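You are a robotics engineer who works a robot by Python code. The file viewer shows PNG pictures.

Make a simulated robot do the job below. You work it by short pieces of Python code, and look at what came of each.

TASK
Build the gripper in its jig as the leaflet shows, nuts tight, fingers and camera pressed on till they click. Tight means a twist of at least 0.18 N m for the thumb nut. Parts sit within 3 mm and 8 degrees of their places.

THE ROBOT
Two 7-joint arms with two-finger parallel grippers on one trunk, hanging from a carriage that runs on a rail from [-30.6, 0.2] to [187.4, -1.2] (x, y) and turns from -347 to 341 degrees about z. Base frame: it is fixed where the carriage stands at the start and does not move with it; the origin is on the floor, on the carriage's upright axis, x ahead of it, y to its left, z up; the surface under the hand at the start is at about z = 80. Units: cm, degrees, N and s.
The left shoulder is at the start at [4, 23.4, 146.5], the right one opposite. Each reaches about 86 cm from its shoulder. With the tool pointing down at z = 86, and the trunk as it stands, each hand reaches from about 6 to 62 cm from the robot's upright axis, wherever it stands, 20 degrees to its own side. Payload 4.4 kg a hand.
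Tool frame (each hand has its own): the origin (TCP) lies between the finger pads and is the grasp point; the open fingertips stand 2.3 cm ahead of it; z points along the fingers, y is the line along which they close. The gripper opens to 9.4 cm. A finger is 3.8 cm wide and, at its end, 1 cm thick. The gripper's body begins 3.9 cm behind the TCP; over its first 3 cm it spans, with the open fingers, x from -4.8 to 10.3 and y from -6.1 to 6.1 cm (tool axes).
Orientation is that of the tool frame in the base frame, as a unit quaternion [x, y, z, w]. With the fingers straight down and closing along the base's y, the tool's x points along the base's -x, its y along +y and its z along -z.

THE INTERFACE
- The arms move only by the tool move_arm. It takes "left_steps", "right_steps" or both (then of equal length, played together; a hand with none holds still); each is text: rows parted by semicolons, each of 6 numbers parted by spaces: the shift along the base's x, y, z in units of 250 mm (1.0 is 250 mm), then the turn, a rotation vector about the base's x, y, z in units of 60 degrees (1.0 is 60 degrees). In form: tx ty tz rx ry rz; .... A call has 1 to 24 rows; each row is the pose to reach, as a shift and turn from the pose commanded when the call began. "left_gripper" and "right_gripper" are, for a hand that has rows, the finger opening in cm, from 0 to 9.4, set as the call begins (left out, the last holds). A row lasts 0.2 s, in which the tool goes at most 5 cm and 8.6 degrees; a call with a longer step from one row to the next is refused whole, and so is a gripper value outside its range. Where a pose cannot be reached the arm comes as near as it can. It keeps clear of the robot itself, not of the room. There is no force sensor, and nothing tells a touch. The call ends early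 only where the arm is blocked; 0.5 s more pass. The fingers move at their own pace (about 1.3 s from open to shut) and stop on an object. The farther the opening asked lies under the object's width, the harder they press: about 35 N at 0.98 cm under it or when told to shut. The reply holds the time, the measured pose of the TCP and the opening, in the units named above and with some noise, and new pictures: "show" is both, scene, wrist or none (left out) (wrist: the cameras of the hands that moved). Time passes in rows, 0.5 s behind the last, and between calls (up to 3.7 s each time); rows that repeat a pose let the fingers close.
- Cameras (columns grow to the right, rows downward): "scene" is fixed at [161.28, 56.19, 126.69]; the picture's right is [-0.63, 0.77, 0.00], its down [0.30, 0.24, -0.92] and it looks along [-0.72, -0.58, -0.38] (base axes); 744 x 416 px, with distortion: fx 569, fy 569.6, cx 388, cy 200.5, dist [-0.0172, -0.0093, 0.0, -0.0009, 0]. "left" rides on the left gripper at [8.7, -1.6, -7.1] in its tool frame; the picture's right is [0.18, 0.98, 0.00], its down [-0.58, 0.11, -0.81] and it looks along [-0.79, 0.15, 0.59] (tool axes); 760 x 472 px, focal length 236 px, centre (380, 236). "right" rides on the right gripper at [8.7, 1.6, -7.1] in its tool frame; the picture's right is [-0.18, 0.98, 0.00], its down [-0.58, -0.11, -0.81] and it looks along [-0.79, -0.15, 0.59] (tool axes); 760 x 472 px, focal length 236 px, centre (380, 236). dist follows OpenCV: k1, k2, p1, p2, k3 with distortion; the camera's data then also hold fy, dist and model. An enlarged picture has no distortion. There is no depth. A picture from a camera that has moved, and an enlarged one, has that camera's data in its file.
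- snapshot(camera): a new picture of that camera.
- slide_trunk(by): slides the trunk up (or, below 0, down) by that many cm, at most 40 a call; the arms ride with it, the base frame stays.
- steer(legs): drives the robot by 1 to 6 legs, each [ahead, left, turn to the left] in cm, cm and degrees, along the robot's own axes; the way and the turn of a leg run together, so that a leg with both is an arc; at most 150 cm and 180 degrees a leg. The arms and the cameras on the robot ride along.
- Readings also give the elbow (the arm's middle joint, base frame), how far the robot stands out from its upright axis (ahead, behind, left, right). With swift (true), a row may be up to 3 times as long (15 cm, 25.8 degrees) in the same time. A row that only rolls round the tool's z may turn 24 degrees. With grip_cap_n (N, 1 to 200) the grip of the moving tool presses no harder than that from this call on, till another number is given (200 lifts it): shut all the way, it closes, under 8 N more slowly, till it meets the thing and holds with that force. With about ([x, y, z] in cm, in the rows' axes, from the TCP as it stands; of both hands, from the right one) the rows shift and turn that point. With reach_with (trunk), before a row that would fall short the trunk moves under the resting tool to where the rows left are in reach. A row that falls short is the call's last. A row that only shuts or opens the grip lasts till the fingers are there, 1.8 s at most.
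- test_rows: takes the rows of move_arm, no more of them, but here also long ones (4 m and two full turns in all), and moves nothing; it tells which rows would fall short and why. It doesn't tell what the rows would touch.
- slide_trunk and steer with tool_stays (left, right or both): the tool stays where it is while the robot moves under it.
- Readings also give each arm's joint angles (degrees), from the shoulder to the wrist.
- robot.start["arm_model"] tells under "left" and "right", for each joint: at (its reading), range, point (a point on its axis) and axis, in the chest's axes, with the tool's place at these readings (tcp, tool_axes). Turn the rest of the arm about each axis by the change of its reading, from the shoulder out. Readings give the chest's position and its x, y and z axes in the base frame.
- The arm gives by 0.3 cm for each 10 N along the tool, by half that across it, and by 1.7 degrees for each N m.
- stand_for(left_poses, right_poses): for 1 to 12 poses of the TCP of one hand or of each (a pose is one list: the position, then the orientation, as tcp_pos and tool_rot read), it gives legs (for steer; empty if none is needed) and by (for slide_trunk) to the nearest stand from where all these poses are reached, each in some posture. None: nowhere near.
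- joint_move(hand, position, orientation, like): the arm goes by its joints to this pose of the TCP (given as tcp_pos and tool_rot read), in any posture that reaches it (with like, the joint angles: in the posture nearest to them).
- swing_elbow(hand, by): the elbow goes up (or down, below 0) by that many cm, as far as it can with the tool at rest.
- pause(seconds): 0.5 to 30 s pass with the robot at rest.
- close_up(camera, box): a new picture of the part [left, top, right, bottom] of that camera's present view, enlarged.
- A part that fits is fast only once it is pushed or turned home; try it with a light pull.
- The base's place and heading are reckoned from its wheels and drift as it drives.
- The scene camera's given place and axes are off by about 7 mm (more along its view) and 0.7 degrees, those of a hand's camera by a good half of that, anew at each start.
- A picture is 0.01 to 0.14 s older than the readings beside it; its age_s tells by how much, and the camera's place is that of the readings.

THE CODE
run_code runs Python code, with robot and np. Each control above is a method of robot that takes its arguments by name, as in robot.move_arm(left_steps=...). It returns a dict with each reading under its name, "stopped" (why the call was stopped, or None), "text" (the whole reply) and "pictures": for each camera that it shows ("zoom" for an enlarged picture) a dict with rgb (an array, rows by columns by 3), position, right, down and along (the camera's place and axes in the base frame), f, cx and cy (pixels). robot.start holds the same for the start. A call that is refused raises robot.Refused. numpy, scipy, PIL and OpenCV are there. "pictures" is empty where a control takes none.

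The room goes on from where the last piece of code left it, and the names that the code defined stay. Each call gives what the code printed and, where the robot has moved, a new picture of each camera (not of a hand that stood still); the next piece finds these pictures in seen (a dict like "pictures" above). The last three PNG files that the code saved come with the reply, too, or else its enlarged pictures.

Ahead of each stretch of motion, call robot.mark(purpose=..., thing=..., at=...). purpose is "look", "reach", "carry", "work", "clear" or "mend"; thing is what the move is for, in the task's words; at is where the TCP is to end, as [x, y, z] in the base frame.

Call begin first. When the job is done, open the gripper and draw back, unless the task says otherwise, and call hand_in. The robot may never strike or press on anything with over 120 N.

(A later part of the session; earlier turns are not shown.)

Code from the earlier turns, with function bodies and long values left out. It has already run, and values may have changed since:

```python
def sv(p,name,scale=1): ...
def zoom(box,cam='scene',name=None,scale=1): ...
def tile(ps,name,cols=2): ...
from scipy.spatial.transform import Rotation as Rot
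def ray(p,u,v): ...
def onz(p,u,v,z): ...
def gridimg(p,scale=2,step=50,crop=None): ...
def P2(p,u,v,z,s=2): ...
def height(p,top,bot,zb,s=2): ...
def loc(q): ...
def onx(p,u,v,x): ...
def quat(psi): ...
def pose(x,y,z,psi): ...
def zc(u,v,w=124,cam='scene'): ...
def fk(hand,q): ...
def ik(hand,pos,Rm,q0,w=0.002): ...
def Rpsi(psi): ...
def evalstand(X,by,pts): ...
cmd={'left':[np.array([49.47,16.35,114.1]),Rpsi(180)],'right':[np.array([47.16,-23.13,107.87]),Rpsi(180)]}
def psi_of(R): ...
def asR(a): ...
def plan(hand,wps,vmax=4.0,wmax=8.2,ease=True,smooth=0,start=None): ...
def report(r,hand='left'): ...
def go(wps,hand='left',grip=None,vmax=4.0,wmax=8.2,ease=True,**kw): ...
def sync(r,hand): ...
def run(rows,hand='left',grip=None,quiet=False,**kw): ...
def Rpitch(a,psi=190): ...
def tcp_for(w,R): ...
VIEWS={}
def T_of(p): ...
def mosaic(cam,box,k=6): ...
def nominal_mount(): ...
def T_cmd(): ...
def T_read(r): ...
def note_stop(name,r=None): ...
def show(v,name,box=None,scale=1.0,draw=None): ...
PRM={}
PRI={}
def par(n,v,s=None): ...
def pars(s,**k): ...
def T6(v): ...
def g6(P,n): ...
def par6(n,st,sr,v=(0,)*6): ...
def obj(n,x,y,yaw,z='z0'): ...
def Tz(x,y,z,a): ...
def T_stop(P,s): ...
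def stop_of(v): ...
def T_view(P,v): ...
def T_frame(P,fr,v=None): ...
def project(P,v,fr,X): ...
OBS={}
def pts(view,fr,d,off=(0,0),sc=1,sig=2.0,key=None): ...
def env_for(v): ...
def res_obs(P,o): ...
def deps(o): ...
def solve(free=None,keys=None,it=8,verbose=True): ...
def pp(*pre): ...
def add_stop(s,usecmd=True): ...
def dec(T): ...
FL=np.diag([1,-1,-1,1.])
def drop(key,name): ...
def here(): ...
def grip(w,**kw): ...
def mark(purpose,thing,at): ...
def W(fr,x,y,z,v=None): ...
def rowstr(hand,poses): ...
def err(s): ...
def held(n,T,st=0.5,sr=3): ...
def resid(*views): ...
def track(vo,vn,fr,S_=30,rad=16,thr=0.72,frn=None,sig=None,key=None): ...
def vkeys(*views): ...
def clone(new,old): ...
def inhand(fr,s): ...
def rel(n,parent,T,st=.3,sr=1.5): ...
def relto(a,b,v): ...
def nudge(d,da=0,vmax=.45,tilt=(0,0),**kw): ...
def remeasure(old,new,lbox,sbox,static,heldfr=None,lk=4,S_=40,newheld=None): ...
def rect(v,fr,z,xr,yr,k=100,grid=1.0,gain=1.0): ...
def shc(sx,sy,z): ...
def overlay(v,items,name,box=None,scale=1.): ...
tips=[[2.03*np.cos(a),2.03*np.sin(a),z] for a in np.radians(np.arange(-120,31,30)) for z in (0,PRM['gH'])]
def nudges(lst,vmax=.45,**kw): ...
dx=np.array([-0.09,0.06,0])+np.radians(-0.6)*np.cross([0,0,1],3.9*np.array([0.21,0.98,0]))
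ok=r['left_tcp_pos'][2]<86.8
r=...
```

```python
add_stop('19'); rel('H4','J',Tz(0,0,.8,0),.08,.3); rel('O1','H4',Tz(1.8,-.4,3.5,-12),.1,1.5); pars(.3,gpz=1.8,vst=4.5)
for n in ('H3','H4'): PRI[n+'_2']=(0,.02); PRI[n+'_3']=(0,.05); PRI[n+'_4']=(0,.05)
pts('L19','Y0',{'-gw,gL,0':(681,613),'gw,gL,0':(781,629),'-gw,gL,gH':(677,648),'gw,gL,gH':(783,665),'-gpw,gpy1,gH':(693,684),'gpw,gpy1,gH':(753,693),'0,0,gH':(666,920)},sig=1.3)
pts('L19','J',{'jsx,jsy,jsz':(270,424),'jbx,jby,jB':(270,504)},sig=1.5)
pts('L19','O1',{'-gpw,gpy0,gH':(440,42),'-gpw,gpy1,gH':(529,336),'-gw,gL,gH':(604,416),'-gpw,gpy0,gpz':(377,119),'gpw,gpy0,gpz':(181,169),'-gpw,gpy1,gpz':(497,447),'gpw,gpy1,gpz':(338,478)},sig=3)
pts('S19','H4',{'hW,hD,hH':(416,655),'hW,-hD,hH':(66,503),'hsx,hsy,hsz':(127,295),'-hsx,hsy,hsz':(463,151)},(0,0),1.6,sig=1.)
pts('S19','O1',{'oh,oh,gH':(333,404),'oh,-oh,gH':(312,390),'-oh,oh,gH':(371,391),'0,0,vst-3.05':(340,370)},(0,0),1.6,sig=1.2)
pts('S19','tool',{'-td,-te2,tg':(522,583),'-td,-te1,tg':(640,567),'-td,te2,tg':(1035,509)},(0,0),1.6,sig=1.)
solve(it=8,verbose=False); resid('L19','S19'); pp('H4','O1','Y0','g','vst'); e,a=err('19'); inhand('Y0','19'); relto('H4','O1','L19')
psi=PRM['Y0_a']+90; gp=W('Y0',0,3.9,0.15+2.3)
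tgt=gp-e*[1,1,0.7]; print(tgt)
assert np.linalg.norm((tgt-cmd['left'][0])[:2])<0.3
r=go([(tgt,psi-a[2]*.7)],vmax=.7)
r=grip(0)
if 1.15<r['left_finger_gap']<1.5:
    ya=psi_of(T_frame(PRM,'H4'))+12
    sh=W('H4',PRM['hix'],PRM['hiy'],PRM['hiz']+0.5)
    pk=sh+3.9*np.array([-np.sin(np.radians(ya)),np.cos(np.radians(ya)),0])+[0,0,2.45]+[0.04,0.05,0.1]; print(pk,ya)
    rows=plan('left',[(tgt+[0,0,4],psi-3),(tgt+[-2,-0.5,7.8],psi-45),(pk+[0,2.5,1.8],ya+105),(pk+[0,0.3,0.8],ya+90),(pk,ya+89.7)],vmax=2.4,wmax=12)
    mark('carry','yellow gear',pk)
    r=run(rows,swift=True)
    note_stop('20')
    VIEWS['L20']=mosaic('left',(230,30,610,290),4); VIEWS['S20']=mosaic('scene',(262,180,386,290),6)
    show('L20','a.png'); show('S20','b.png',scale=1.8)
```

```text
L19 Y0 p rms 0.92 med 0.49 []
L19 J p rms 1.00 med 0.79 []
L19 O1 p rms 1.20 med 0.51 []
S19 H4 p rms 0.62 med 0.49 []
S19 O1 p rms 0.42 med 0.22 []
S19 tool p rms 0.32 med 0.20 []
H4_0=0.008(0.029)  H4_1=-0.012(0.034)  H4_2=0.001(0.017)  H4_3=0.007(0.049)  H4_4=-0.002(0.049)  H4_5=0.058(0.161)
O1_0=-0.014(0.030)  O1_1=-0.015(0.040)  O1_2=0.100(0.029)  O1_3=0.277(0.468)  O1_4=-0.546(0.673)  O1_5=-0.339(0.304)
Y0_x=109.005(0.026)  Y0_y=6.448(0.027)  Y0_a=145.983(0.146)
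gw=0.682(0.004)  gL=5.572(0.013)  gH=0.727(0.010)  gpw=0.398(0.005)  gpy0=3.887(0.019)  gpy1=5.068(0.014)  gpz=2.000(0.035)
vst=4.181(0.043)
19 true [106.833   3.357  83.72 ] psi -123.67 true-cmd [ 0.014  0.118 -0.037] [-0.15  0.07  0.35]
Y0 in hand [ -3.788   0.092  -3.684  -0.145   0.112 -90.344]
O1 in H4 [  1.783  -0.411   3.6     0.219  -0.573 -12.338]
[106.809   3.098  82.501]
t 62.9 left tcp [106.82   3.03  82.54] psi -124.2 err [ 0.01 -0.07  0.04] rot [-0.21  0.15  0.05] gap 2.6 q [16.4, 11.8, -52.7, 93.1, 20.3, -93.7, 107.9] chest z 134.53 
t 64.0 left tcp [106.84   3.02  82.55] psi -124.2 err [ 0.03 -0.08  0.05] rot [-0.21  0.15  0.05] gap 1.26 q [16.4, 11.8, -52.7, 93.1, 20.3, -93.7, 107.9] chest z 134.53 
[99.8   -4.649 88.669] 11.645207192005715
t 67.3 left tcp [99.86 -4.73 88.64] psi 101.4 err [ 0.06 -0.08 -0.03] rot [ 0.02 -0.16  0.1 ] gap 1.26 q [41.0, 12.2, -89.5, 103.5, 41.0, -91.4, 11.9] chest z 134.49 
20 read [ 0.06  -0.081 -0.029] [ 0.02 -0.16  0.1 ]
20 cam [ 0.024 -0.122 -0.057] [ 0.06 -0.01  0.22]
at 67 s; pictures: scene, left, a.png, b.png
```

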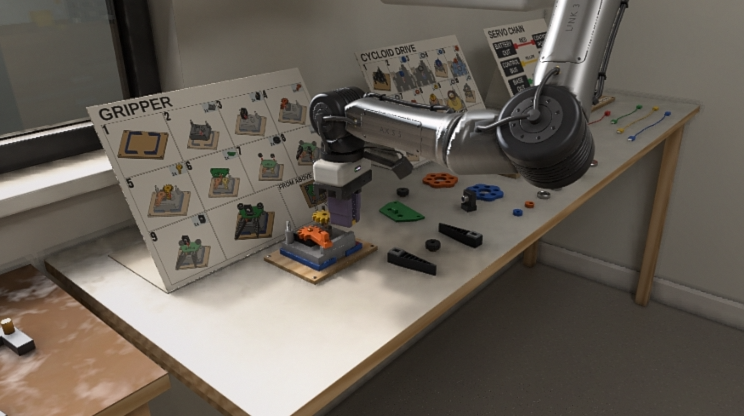

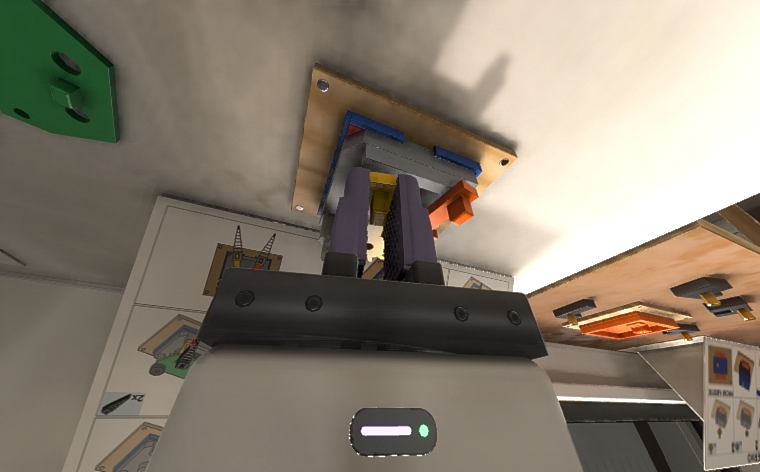

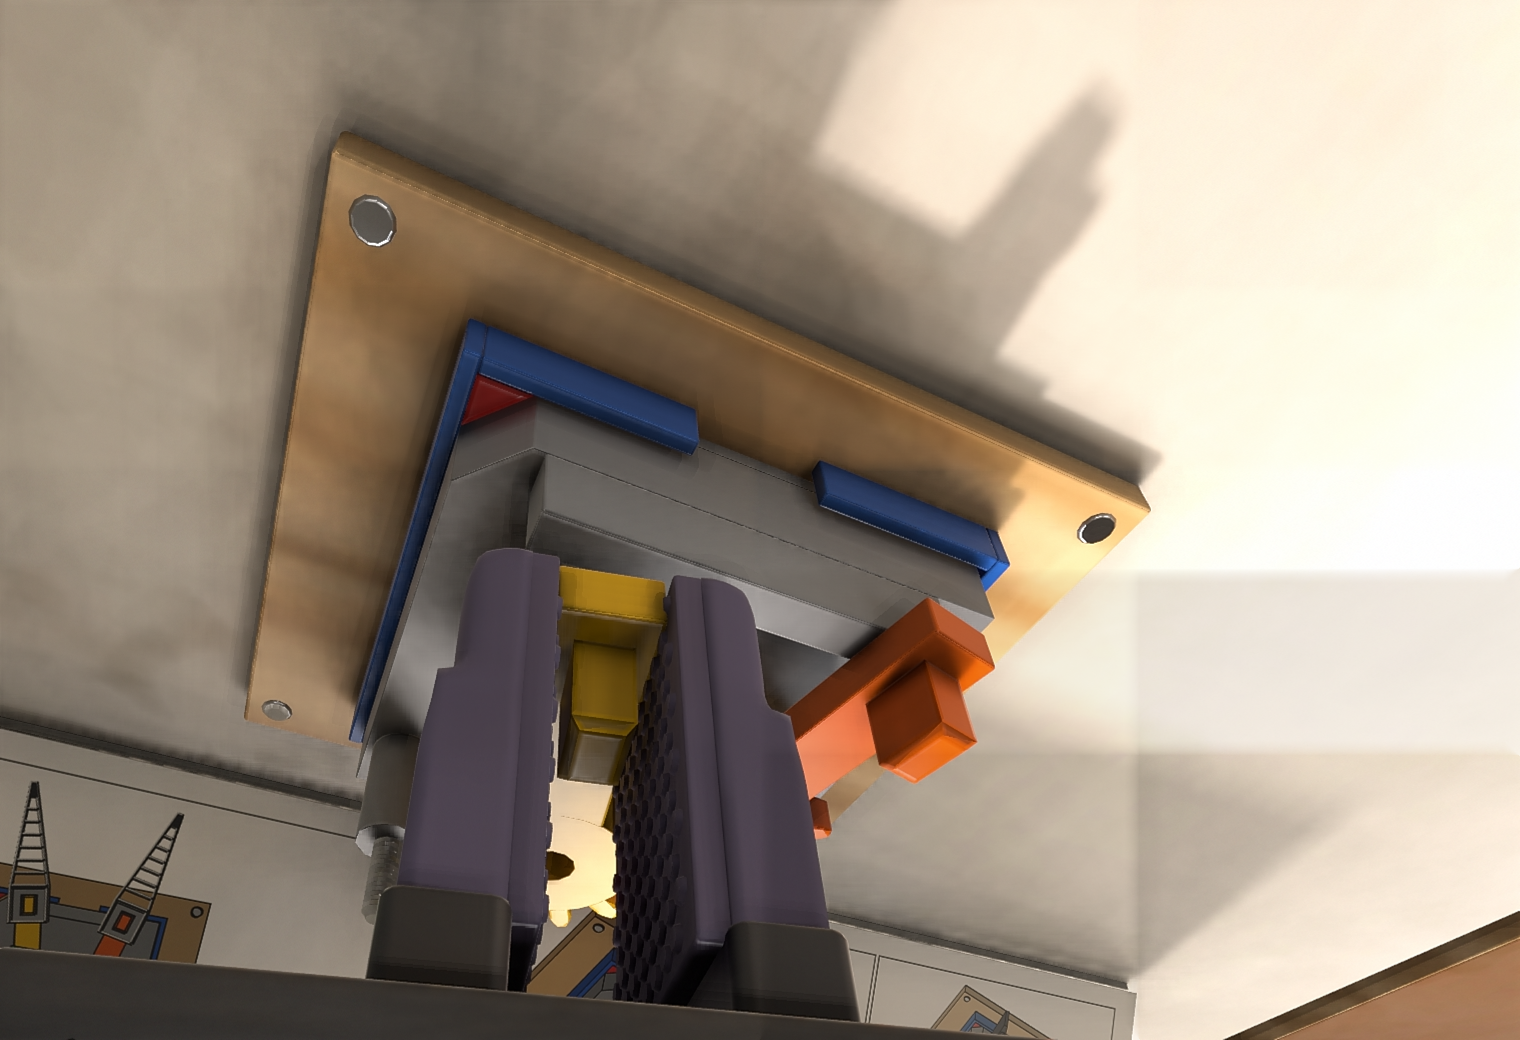

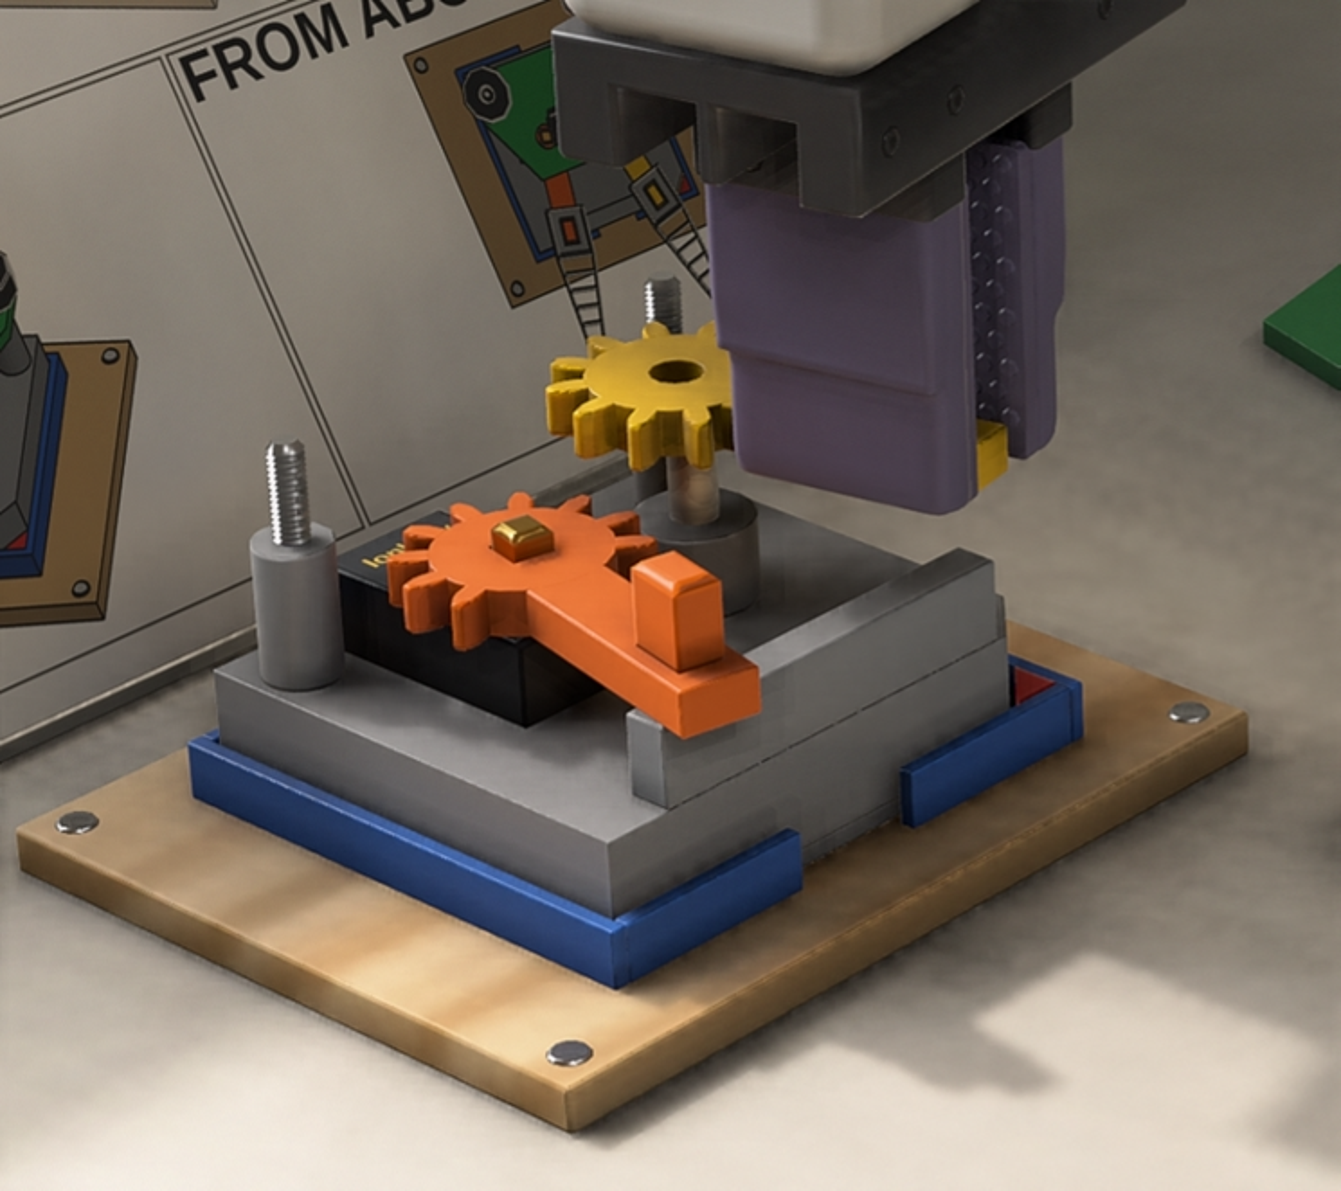

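```python
add_stop('20'); held('Yh',FL@Tz(-3.9,0,-2.4,-90),.2,1.0)
pts('L20','J',{'-jsx,jsy,jsz':(373,221),'jsx,jsy,jsz':(1097,528),'-jsx,-jsy,jsz':(277,710),'jbx,jby,jB':(1152,510),'-jbx,-jby,jB':(245,719),'-jW,jD,jH':(463,349),'-jW,jD,jB':(470,318),'jW,jD,jH':(1011,564),'jW,jD,jB':(996,531)},sig=1.3)
pts('L20','H4',{'-hW+hch,hD,hH':(533,448),'-hW,hD-hch,hH':(447,481),'hW,hD,hH':(994,618),'-hrx,hry1,hrz':(542,511),'-hW,-hD,hH':(357,776)},sig=1.3)
pts('L20','Yh',{'-gw,gL,0':(561,566),'gw,gL,0':(665,582),'gw,gL,gH':(665,624),'-gw,gL,gH':(559,609),'-gpw,gpy1,gH':(574,642),'gpw,gpy1,gH':(636,650),'0.43,0,gH':(574,866)},sig=1.3)
pts('L20','O1',{'-gw,gL,0':(930,596),'-gw,gL,gH':(936,629),'gw,gL,gH':(995,667),'-gpw,gpy1,gH':(926,660),'-gpw,gpy0,gH':(866,702),'-gpw,gpy1,gpz':(941,720),'gpw,gpy1,gpz':(976,741)},sig=1.3)
pts('S20','H4',{'hW,hD,hH':(608,843),'hW,-hD,hH':(215,673),'-hrx,hry1,hrz':(994,561),'-hrx,hry0,hrz':(960,547),'hsx,hsy,hsz':(284,441)},(0,0),1.8,sig=1.)
pts('S20','Yh',{'0,0,gH':(676,371),'-gw,gL,gH':(1005,428),'-gw,gL,0':(1007,473)},(0,0),1.8,sig=1.)
pts('S20','O1',{'gw,gL,gH':(680,692),'gw,gL,0':(682,739),'-gw,gL,gH':(759,668),'-gw,gL,0':(761,713),'gpw,gpy1,gH':(678,671),'oh,oh,gH':(515,563),'oh,-oh,gH':(488,545)},(0,0),1.8,sig=1.)
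pts('S20','tool',{'td,te2,tg':(892,141),'td,te1,tg':(955,99),'td,-te1,tg':(1106,6)},(0,0),1.8,sig=1.)
solve(it=8,verbose=False); resid('L20','S20'); pp('H4','Yh','hi'); err('20')
relto('H4','Yh','L20'); relto('H4','O1','L20')
```

```text
L20 J p rms 0.59 med 0.48 []
L20 H4 p rms 1.12 med 0.65 [('-hW,hD-hch,hH', [3.0, -1.0])]
L20 Yh p rms 1.20 med 0.76 []
L20 O1 p rms 1.25 med 0.60 []
S20 H4 p rms 0.62 med 0.51 []
S20 Yh p rms 0.92 med 0.59 []
S20 O1 p rms 0.75 med 0.35 []
S20 tool p rms 0.70 med 0.62 []
H4_0=-0.043(0.011)  H4_1=-0.061(0.014)  H4_2=-0.003(0.012)  H4_3=0.029(0.047)  H4_4=0.010(0.047)  H4_5=0.145(0.096)
Yh_0=0.001(0.023)  Yh_1=-0.151(0.025)  Yh_2=-0.135(0.046)  Yh_3=0.005(0.270)  Yh_4=-0.137(0.613)  Yh_5=-0.182(0.234)
hix=-1.799(0.010)  hiy=-0.386(0.014)  hiz=4.800(0.017)
20 true [99.844 -4.696 88.619] psi 101.40 true-cmd [ 0.044 -0.046 -0.05 ] [ 0.01 -0.04  0.05]
Yh in H4 [-1.647 -0.475  5.263 -0.003 -0.188 11.483]
O1 in H4 [  1.835  -0.373   3.6    -0.177  -0.731 -12.516]
at 67 s; pictures: none, as the robot has not moved
```

```python
ad=np.array([-0.2,0.98,0])
dx=np.array([-0.16,0.09,0])+np.radians(0.8)*np.cross([0,0,1],3.9*ad)
mark('carry','yellow gear',cmd['left'][0]+dx-[0,0,1.7])
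r=nudges([(dx+[0,0,-.15],.8),(dx+[0,0,-1.2],.8)],vmax=.3)
remeasure('20','21',(230,30,610,290),(262,180,386,290),['J','H4'],'Yh',newheld='Yh21'); pp('Yh')
relto('H4','Yh21','L21')
show('S21','a.png',(130,130,600,480),2.6)
```

```text
t 68.6 left tcp [99.63 -4.67 87.48] psi 102.3 err [ 0.04 -0.1   0.01] rot [ 0.02 -0.16  0.2 ] gap 1.26 q [40.0, 12.2, -89.9, 102.2, 40.0, -90.1, 12.1] chest z 134.48 
21 read [ 0.044 -0.1    0.011] [ 0.02 -0.16  0.2 ]
21 cam [ 0.026 -0.004  0.038] [ 0.2  -0.08  0.26]
track L20 L21 J 9 of 9
track L20 L21 H4 5 of 5
track L20 L21 Yh 7 of 7
track S20 S21 tool 2 of 3
track S20 S21 Yh 3 of 3
L21 J p rms 0.92 med 0.40 []
L21 H4 p rms 7.66 med 2.24 [('-hW,hD-hch,hH', [6.0, -2.0]), ('-hrx,hry1,hrz', [-8.0, 20.0]), ('-hW,-hD,hH', [-3.0, 8.0])]
L21 Yh21 p rms 7.25 med 1.70 [('0.43,0,gH', [2.0, 26.0])]
S21 tool p rms 0.55 med 0.46 []
S21 Yh21 p rms 2.37 med 0.78 [('0,0,gH', [6.0, 1.0])]
21 true [99.651 -4.626 87.507] psi 102.26 true-cmd [ 0.064 -0.056  0.038] [ 0.05 -0.11  0.12]
Yh_0=0.001(0.023)  Yh_1=-0.151(0.025)  Yh_2=-0.135(0.046)  Yh_3=0.005(0.270)  Yh_4=-0.137(0.613)  Yh_5=-0.182(0.234)  Yh21_0=-0.329(0.028)  Yh21_1=-0.159(0.019)  Yh21_2=-0.214(0.039)  Yh21_3=0.574(0.404)  Yh21_4=2.026(0.755)  Yh21_5=-3.517(0.275)
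Yh21 in H4 [-2.098 -0.472  4.07   0.363  1.958  9.011]
at 69 s; pictures: scene, left, a.png
```

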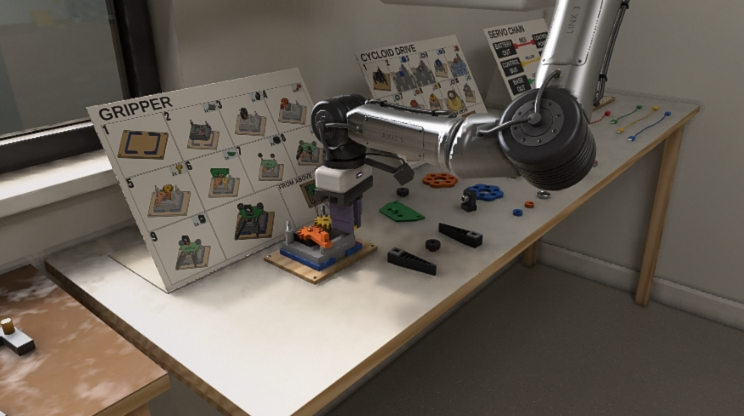

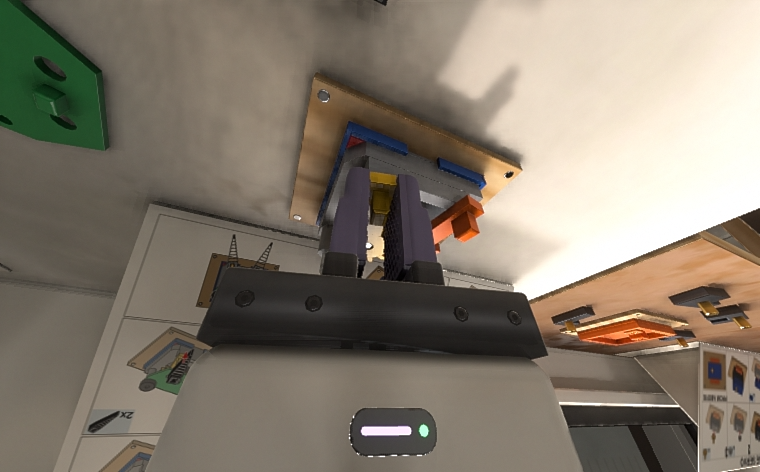

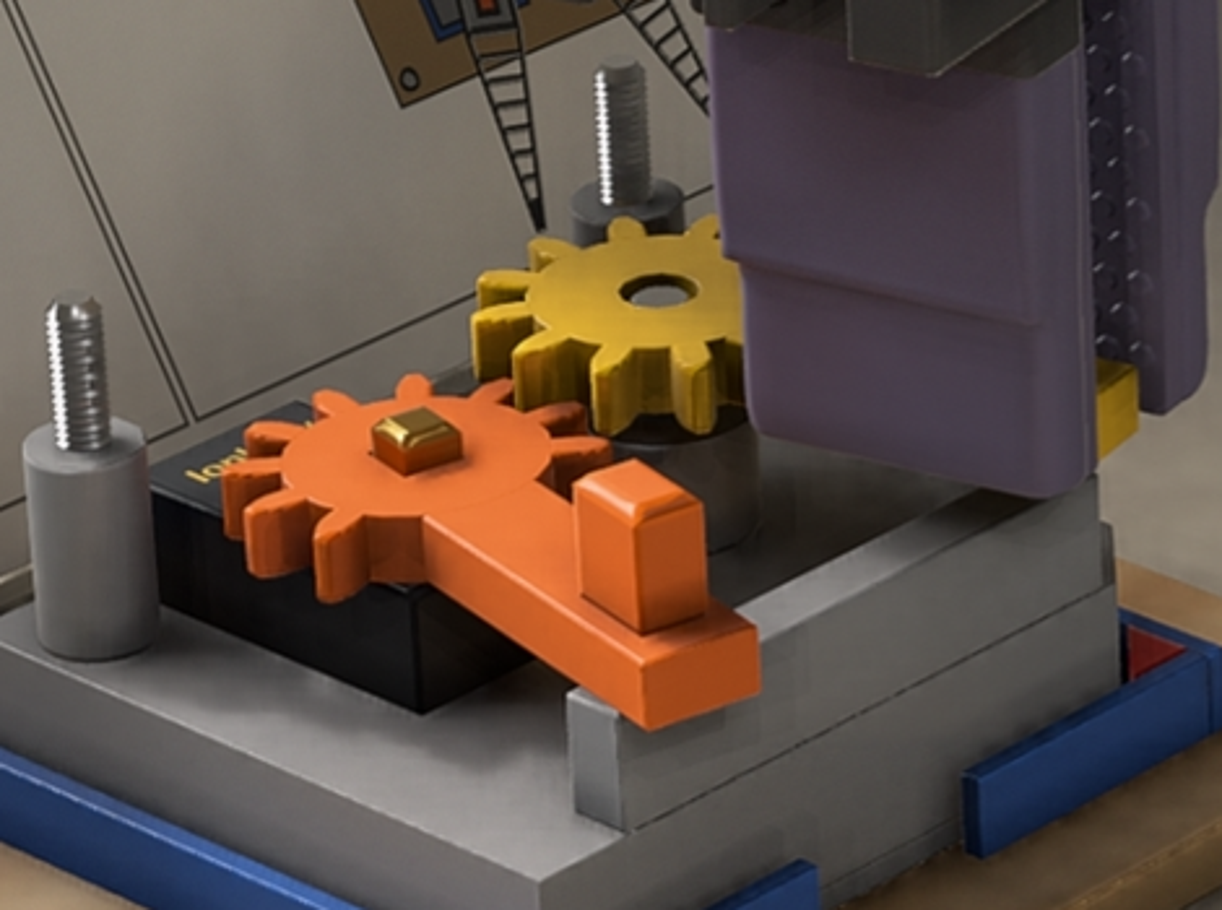

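```python
for k in vkeys('L21','S21'): OBS.pop(k)
r=nudge([-0.02,0.02,-0.68],vmax=.4)
note_stop('22'); add_stop('22')
VIEWS['L22']=mosaic('left',(0,0,560,260),3); VIEWS['S22']=mosaic('scene',(372,172,496,285),6); VIEWS['S22b']=mosaic('scene',(272,195,396,264),6); VIEWS['S22b']['stop']='22'
show('L22','a.png',scale=.9); show('S22','b.png',scale=2); show('S22b','c.png',(80,60,560,400),2.5)
```

```text
t 69.5 left tcp [99.56 -4.67 86.93] psi 102.3 err [-0.01 -0.12  0.14] rot [-0.07 -0.09  0.2 ] gap 1.26 q [39.6, 12.2, -90.1, 101.5, 39.5, -89.3, 12.0] chest z 134.49 
22 read [-0.006 -0.12   0.141] [-0.07 -0.09  0.2 ]
22 cam [ 0.036 -0.109  0.048] [-0.12 -0.16  0.32]
at 70 s; pictures: scene, left, a.png, b.png, c.png
```

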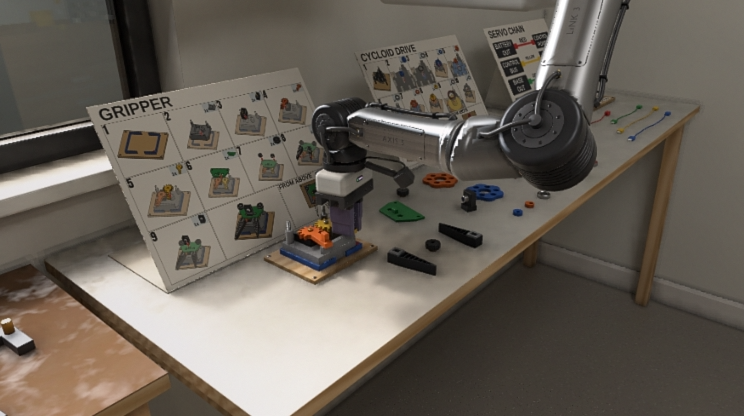

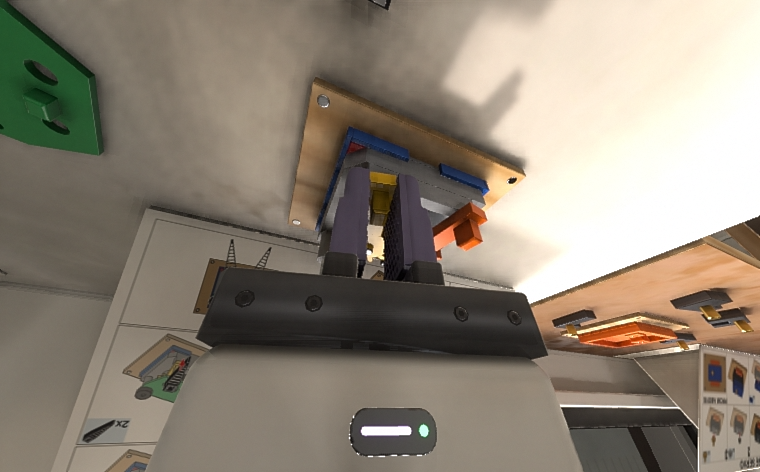

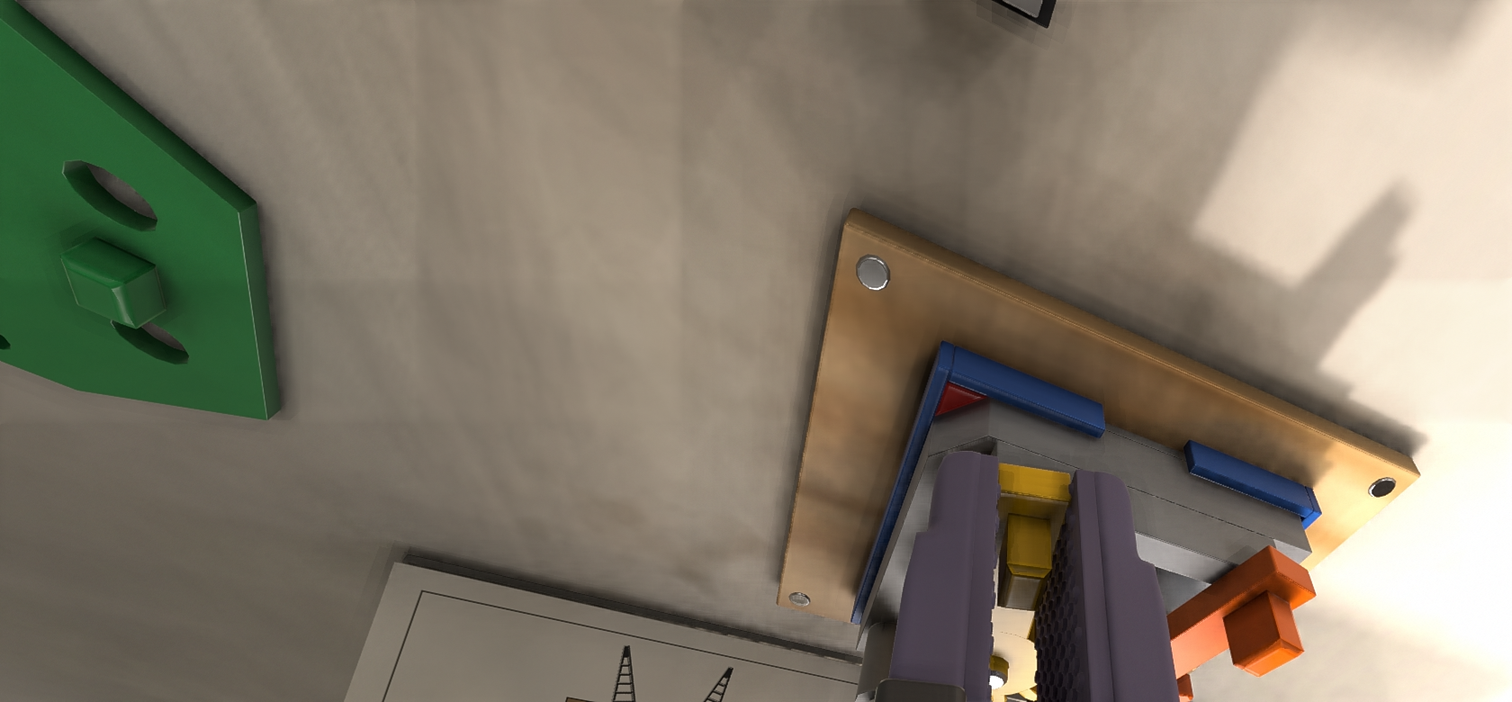

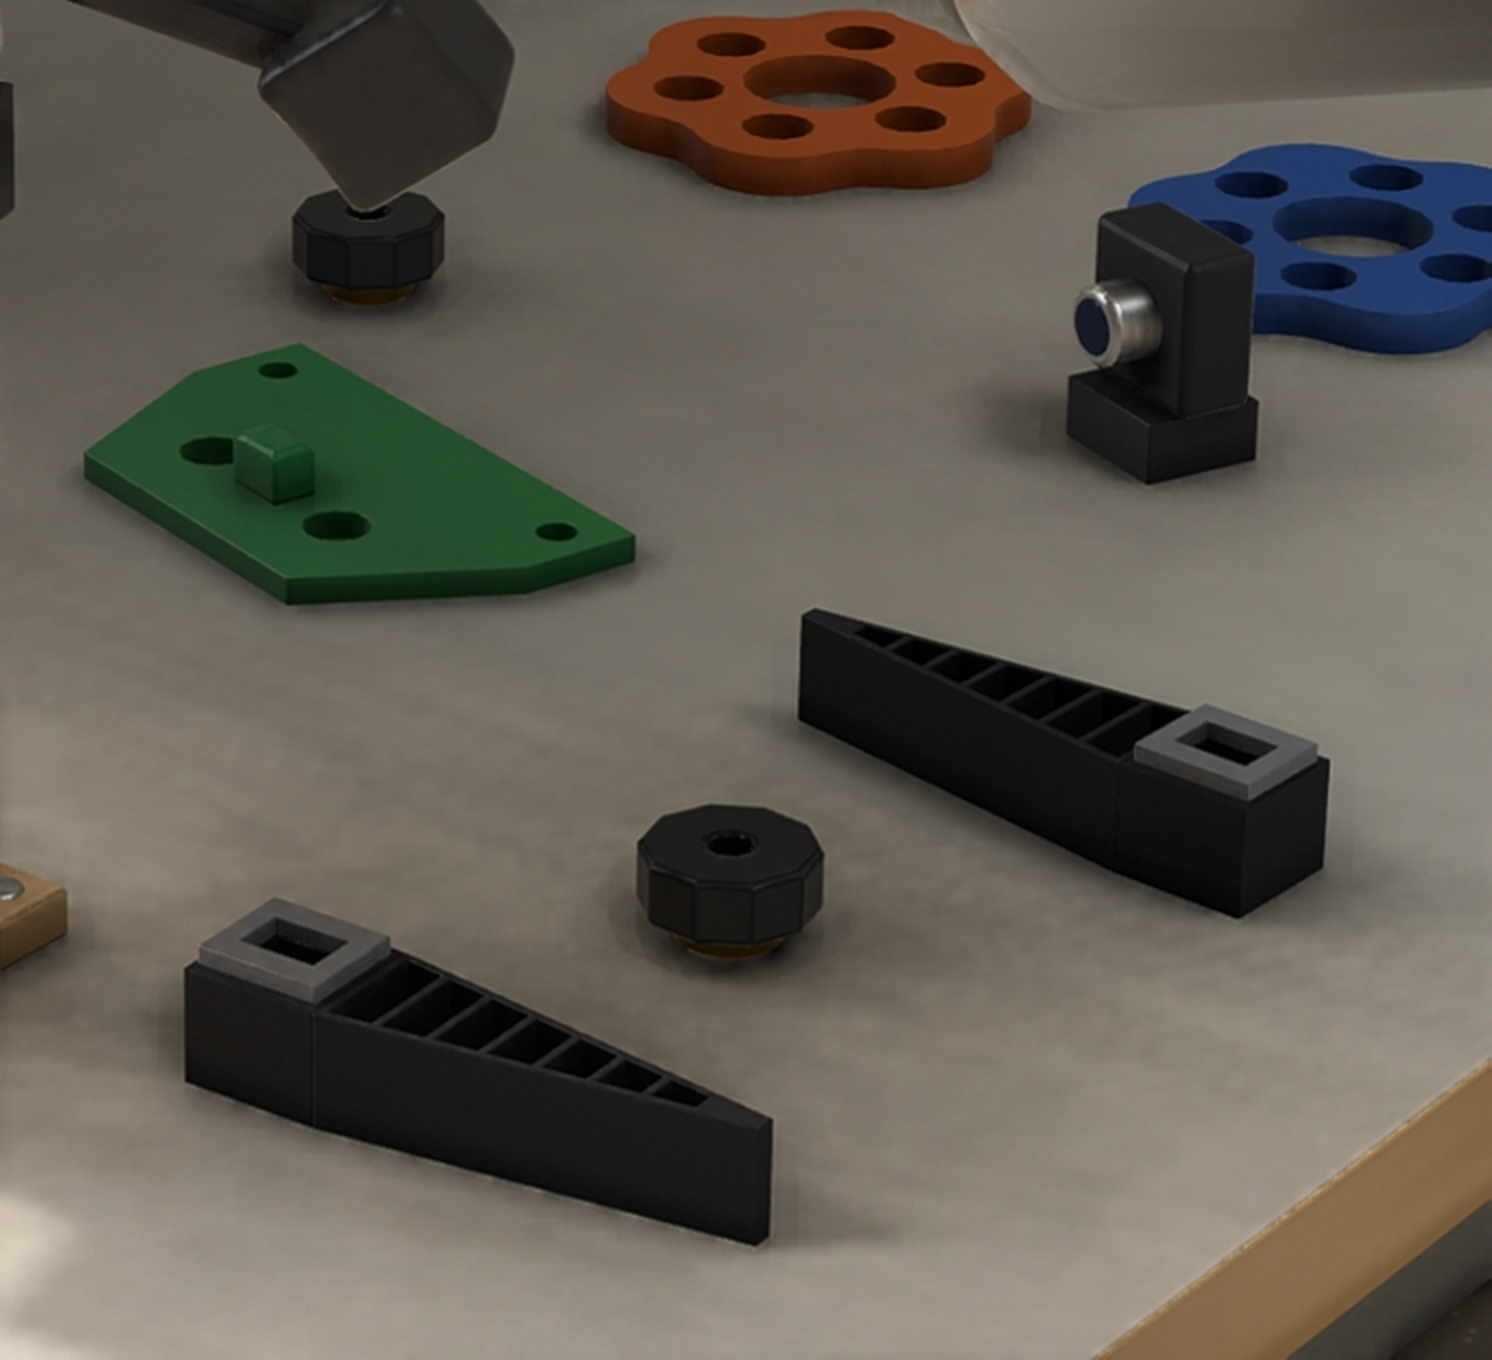

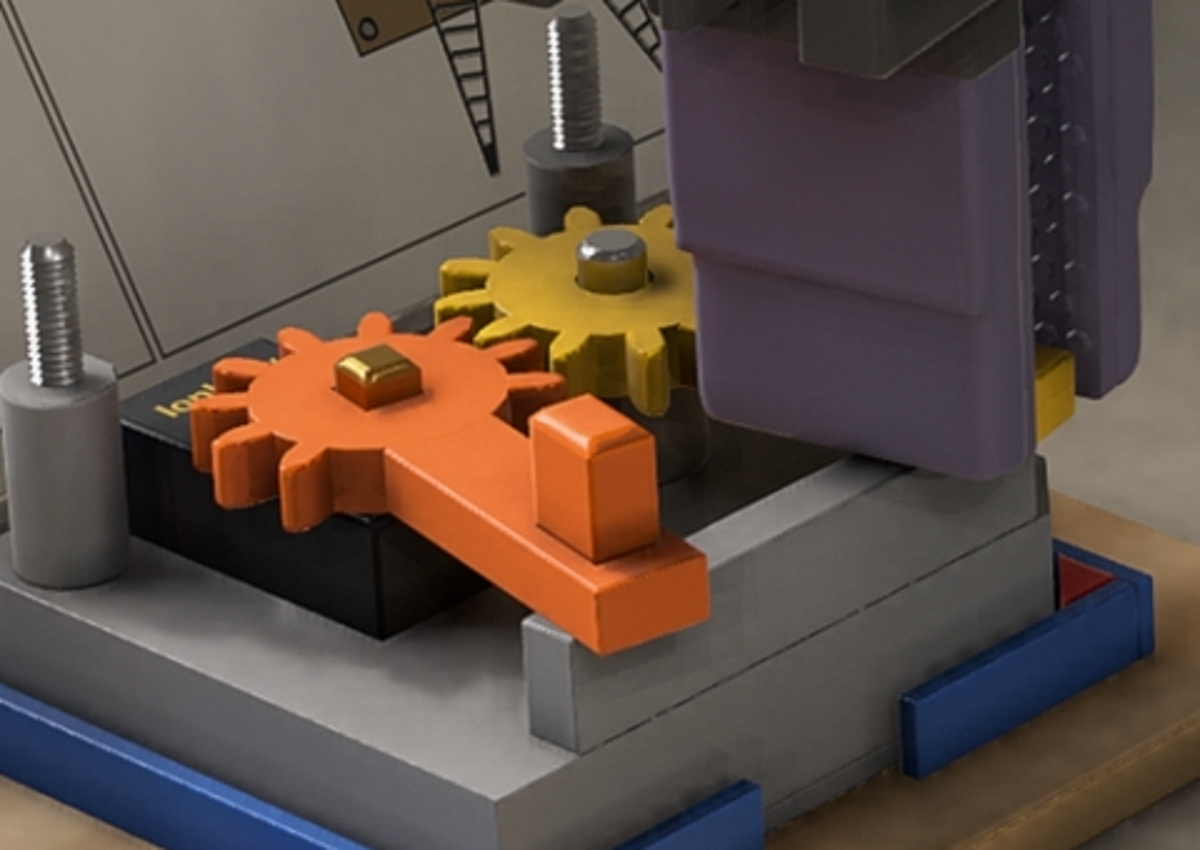

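```python
obj('P0',79,-9,-102);obj('F1',95,2,-8);obj('F2',83,11,182);obj('N1',89,6,0);obj('N2',73,-13,0);obj('C0',68,1,-110)
pars(.6,pT=.4,pfx=2.8,pfy=1.2,pbx=4.7,pby=-4,pmx=4.7,pmy=-2.3,ppx=.55,ppy0=-.8,ppy1=0,ppz=1.2,pgx=1.8,pgy=-.39)
pars(.6,fgx=.8,fgy=.95,fgz=2.,fhx=.42,fhy=.62,fbw=.9,fbl=1.05,fh=1.8,ftw=.15,fL=7.5,nH=1.6,cbx=1.1,cby=.9,cbz=1.)
pts('S22','P0',{'pfx,pfy,pT':(84,453),'-pfx,pfy,pT':(287,580),'pfx,pfy,0':(85,477),'-pfx,pfy,0':(288,604),'pbx,pby,pT':(299,343),'-pbx,pby,pT':(636,535),'-pbx,pby,0':(635,560),'pmx,pmy,pT':(196,369),'-pmx,pmy,pT':(530,566),'hsx,hsy,pT':(277,370),'-hsx,hsy,pT':(556,532),'pgx,pgy,pT':(213,451),'-pgx,pgy,pT':(337,526),'-ppx,ppy1,pT':(275,503),'ppx,ppy1,pT':(237,480),'-ppx,ppy0,pT':(314,493)},(0,0),2,sig=1.)
pts('L22','P0',{'-pfx,pfy,pT':(239,210),'pfx,pfy,pT':(268,419),'-pfx,pfy,0':(257,202),'-pgx,pgy,pT':(110,195),'pmx,pmy,pT':(78,390),'-ppx,ppy1,pT':(156,266),'-ppx,ppy0,pT':(93,237)},(0,0),.9,sig=1.6)
pts('L22','J',{'-jsx,jsy,jsz':(873,273),'jsx,jsy,jsz':(1382,487),'-jsx,-jsy,jsz':(799,599),'jbx,jby,jB':(1421,474),'-jbx,-jby,jB':(778,605),'jW,jD,jH':(1322,513),'-jW,jD,jB':(944,341)},(0,0),.9,sig=1.3)
pts('S22','F1',{'fgx,-fgy,fgz':(200,947),'-fgx,-fgy,fgz':(274,897),'-fgx,fgy,fgz':(390,938),'fgx,fgy,fgz':(314,989),'fhx,-fhy,fgz':(240,944),'-fhx,-fhy,fgz':(279,919),'-fhx,fhy,fgz':(349,941),'fhx,fhy,fgz':(312,966),'fbw,-fbl,0':(186,1081),'fbw,fbl,0':(314,1127),'fbw,-fbl,fh':(185,966),'ftw,fL,0':(755,1246),'-ftw,fL,0':(769,1237),'ftw,fL,fh':(758,1127),'-ftw,fL,fh':(773,1119)},(0,0),2,sig=1.)
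pts('S22','F2',{'-fgx,fgy,fgz':(1134,744),'fgx,fgy,fgz':(1206,704),'fgx,-fgy,fgz':(1318,741),'-fgx,-fgy,fgz':(1248,786),'-fhx,fhy,fgz':(1175,742),'fhx,fhy,fgz':(1209,722),'fhx,-fhy,fgz':(1278,745),'-fhx,-fhy,fgz':(1242,767),'-fbw,-fbl,0':(1241,917),'fbw,-fbl,0':(1324,866),'-fbw,fbl,0':(1115,867),'-ftw,fL,0':(798,718),'-ftw,fL,fh':(801,615),'ftw,fL,fh':(815,607)},(0,0),2,sig=1.)
pts('S22','N1',{'0,0,nH':(731,843)},(0,0),2,sig=1.);pts('S22','N2',{'0,0,nH':(368,212)},(0,0),2,sig=1.)
pts('L5','N1',{'0,0,nH':(106,1036)},sig=2)
pts('L5','F1',{'-fgx,-fgy,fgz':(166,914),'fgx,-fgy,fgz':(135,852),'fgx,fgy,fgz':(9,842),'-fgx,fgy,fgz':(49,905),'fbw,-fbl,0':(176,766),'-fbw,-fbl,0':(213,843)},sig=2.5)
pts('S22','C0',{'cbx,cby,0':(1067,435),'-cbx,cby,0':(1148,484),'-cbx,-cby,0':(1256,459),'cbx,cby,cbz':(1069,376),'-cbx,cby,cbz':(1149,423),'-cbx,-cby,cbz':(1258,399)},(0,0),2,sig=1.)
solve(it=10,verbose=False); resid('L22','S22','L5'); pp('P0','F1','F2','N','C0','p','fg','fh','fb','ft','fL','nH','c','z0','scn'); err('22')
```

```text
L5 J p rms 0.64 med 0.41 []
L5 world p rms 0.30 med 0.16 []
L5 tool p rms 0.25 med 0.26 []
L5 tool p rms 5.06 med 3.99 []
S22 P0 p rms 0.46 med 0.24 []
L22 P0 p rms 0.74 med 0.57 []
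L22 J p rms 1.01 med 0.55 []
S22 F1 p rms 0.51 med 0.41 []
S22 F2 p rms 0.46 med 0.20 []
S22 N1 p rms 0.24 med 0.21 []
S22 N2 p rms 0.00 med 0.00 []
L5 N1 p rms 0.86 med 0.63 []
L5 F1 p rms 2.46 med 0.58 [('fgx,-fgy,fgz', [-6.0, 1.0])]
S22 C0 p rms 0.36 med 0.30 []
P0_x=82.062(0.066)  P0_y=-8.799(0.049)  P0_a=-107.097(0.169)
F1_x=96.100(0.034)  F1_y=3.219(0.030)  F1_a=2.203(0.208)
F2_x=82.840(0.058)  F2_y=10.017(0.045)  F2_a=176.756(0.245)
N1_x=89.063(0.062)  N1_y=5.606(0.045)  N1_a=0.000(30.000)  N2_x=73.194(0.123)  N2_y=-13.341(0.098)  N2_a=0.000(30.000)
C0_x=70.334(0.085)  C0_y=1.248(0.061)  C0_a=-112.816(0.898)
pT=0.460(0.019)  pfx=2.988(0.022)  pfy=1.371(0.033)  pbx=4.797(0.032)  pby=-4.190(0.038)  pmx=4.813(0.034)  pmy=-2.056(0.036)  ppx=0.529(0.024)  ppy0=-0.868(0.036)  ppy1=-0.042(0.035)  ppz=1.200(nan)  pgx=1.817(0.028)  pgy=-0.433(0.035)
fgx=0.888(0.014)  fgy=0.994(0.011)  fgz=2.030(0.013)
fhx=0.447(0.015)  fhy=0.597(0.012)  fh=1.768(0.018)
fbw=1.061(0.018)  fbl=1.109(0.013)
ftw=0.168(0.016)
fL=7.679(0.021)
nH=1.490(0.036)
cbx=1.156(0.025)  cby=1.096(0.019)  cbz=1.089(0.030)
z0=80.014(0.045)
scn_0=-0.875(0.086)  scn_1=-0.075(0.063)  scn_2=0.725(0.133)  scn_3=-0.592(0.029)  scn_4=-0.191(0.058)  scn_5=0.330(0.038)
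22 true [99.59  -4.622 86.914] psi 102.36 true-cmd [ 0.024 -0.072  0.125] [-0.07 -0.09  0.21]
at 70 s; pictures: none, as the robot has not moved
```

```python
p0,R0=here()
mark('clear','yellow gear',p0+[0,0,3.3])
r=grip(2.4)
psi=PRM['P0_a']+180; gp=W('P0',0,(PRM['ppy0']+PRM['ppy1'])/2,PRM['pT']+0.12+2.3); print(gp,psi)
rows=plan('left',[(p0+[0,0,3.3],R0),(p0+[-5,-0.5,3.8],95),(gp+[1.5,0.4,4.2],psi+2),(gp+[0,0,2.6],psi),(gp+[0,0,1.2],psi)],vmax=3.2)
t=robot.test_rows(left_steps=rowstr('left',rows))['text']; print(len(rows),t)
assert 'every' in t
mark('reach','green plate',gp)
r=run(rows)
note_stop('23')
VIEWS['L23']=mosaic('left',(220,90,560,280),5); VIEWS['S23']=mosaic('scene',(272,205,396,274),6)
show('L23','a.png',scale=.9); show('S23','b.png',scale=2)
```

```text
t 70.3 left tcp [99.48 -4.52 86.67] psi 102.3 err [-0.09  0.03 -0.12] rot [-0.07 -0.09  0.2 ] gap 2.38 q [39.5, 12.3, -90.2, 101.4, 39.4, -89.1, 12.0] chest z 134.48 
[81.627 -8.665 82.893] 72.90262029556054
9 every row is in reach
t 72.6 left tcp [81.73 -8.85 84.08] psi 73.0 err [ 0.1  -0.18 -0.01] rot [-0.18 -0.14  0.1 ] gap 2.38 q [32.8, 2.7, -109.7, 105.7, 29.7, -90.9, 6.2] chest z 134.49 
23 read [ 0.103 -0.185 -0.013] [-0.18 -0.14  0.1 ]
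23 cam [-0.099 -0.08  -0.014] [-0.01 -0.13  0.15]
at 73 s; pictures: scene, left, a.png, b.png
```

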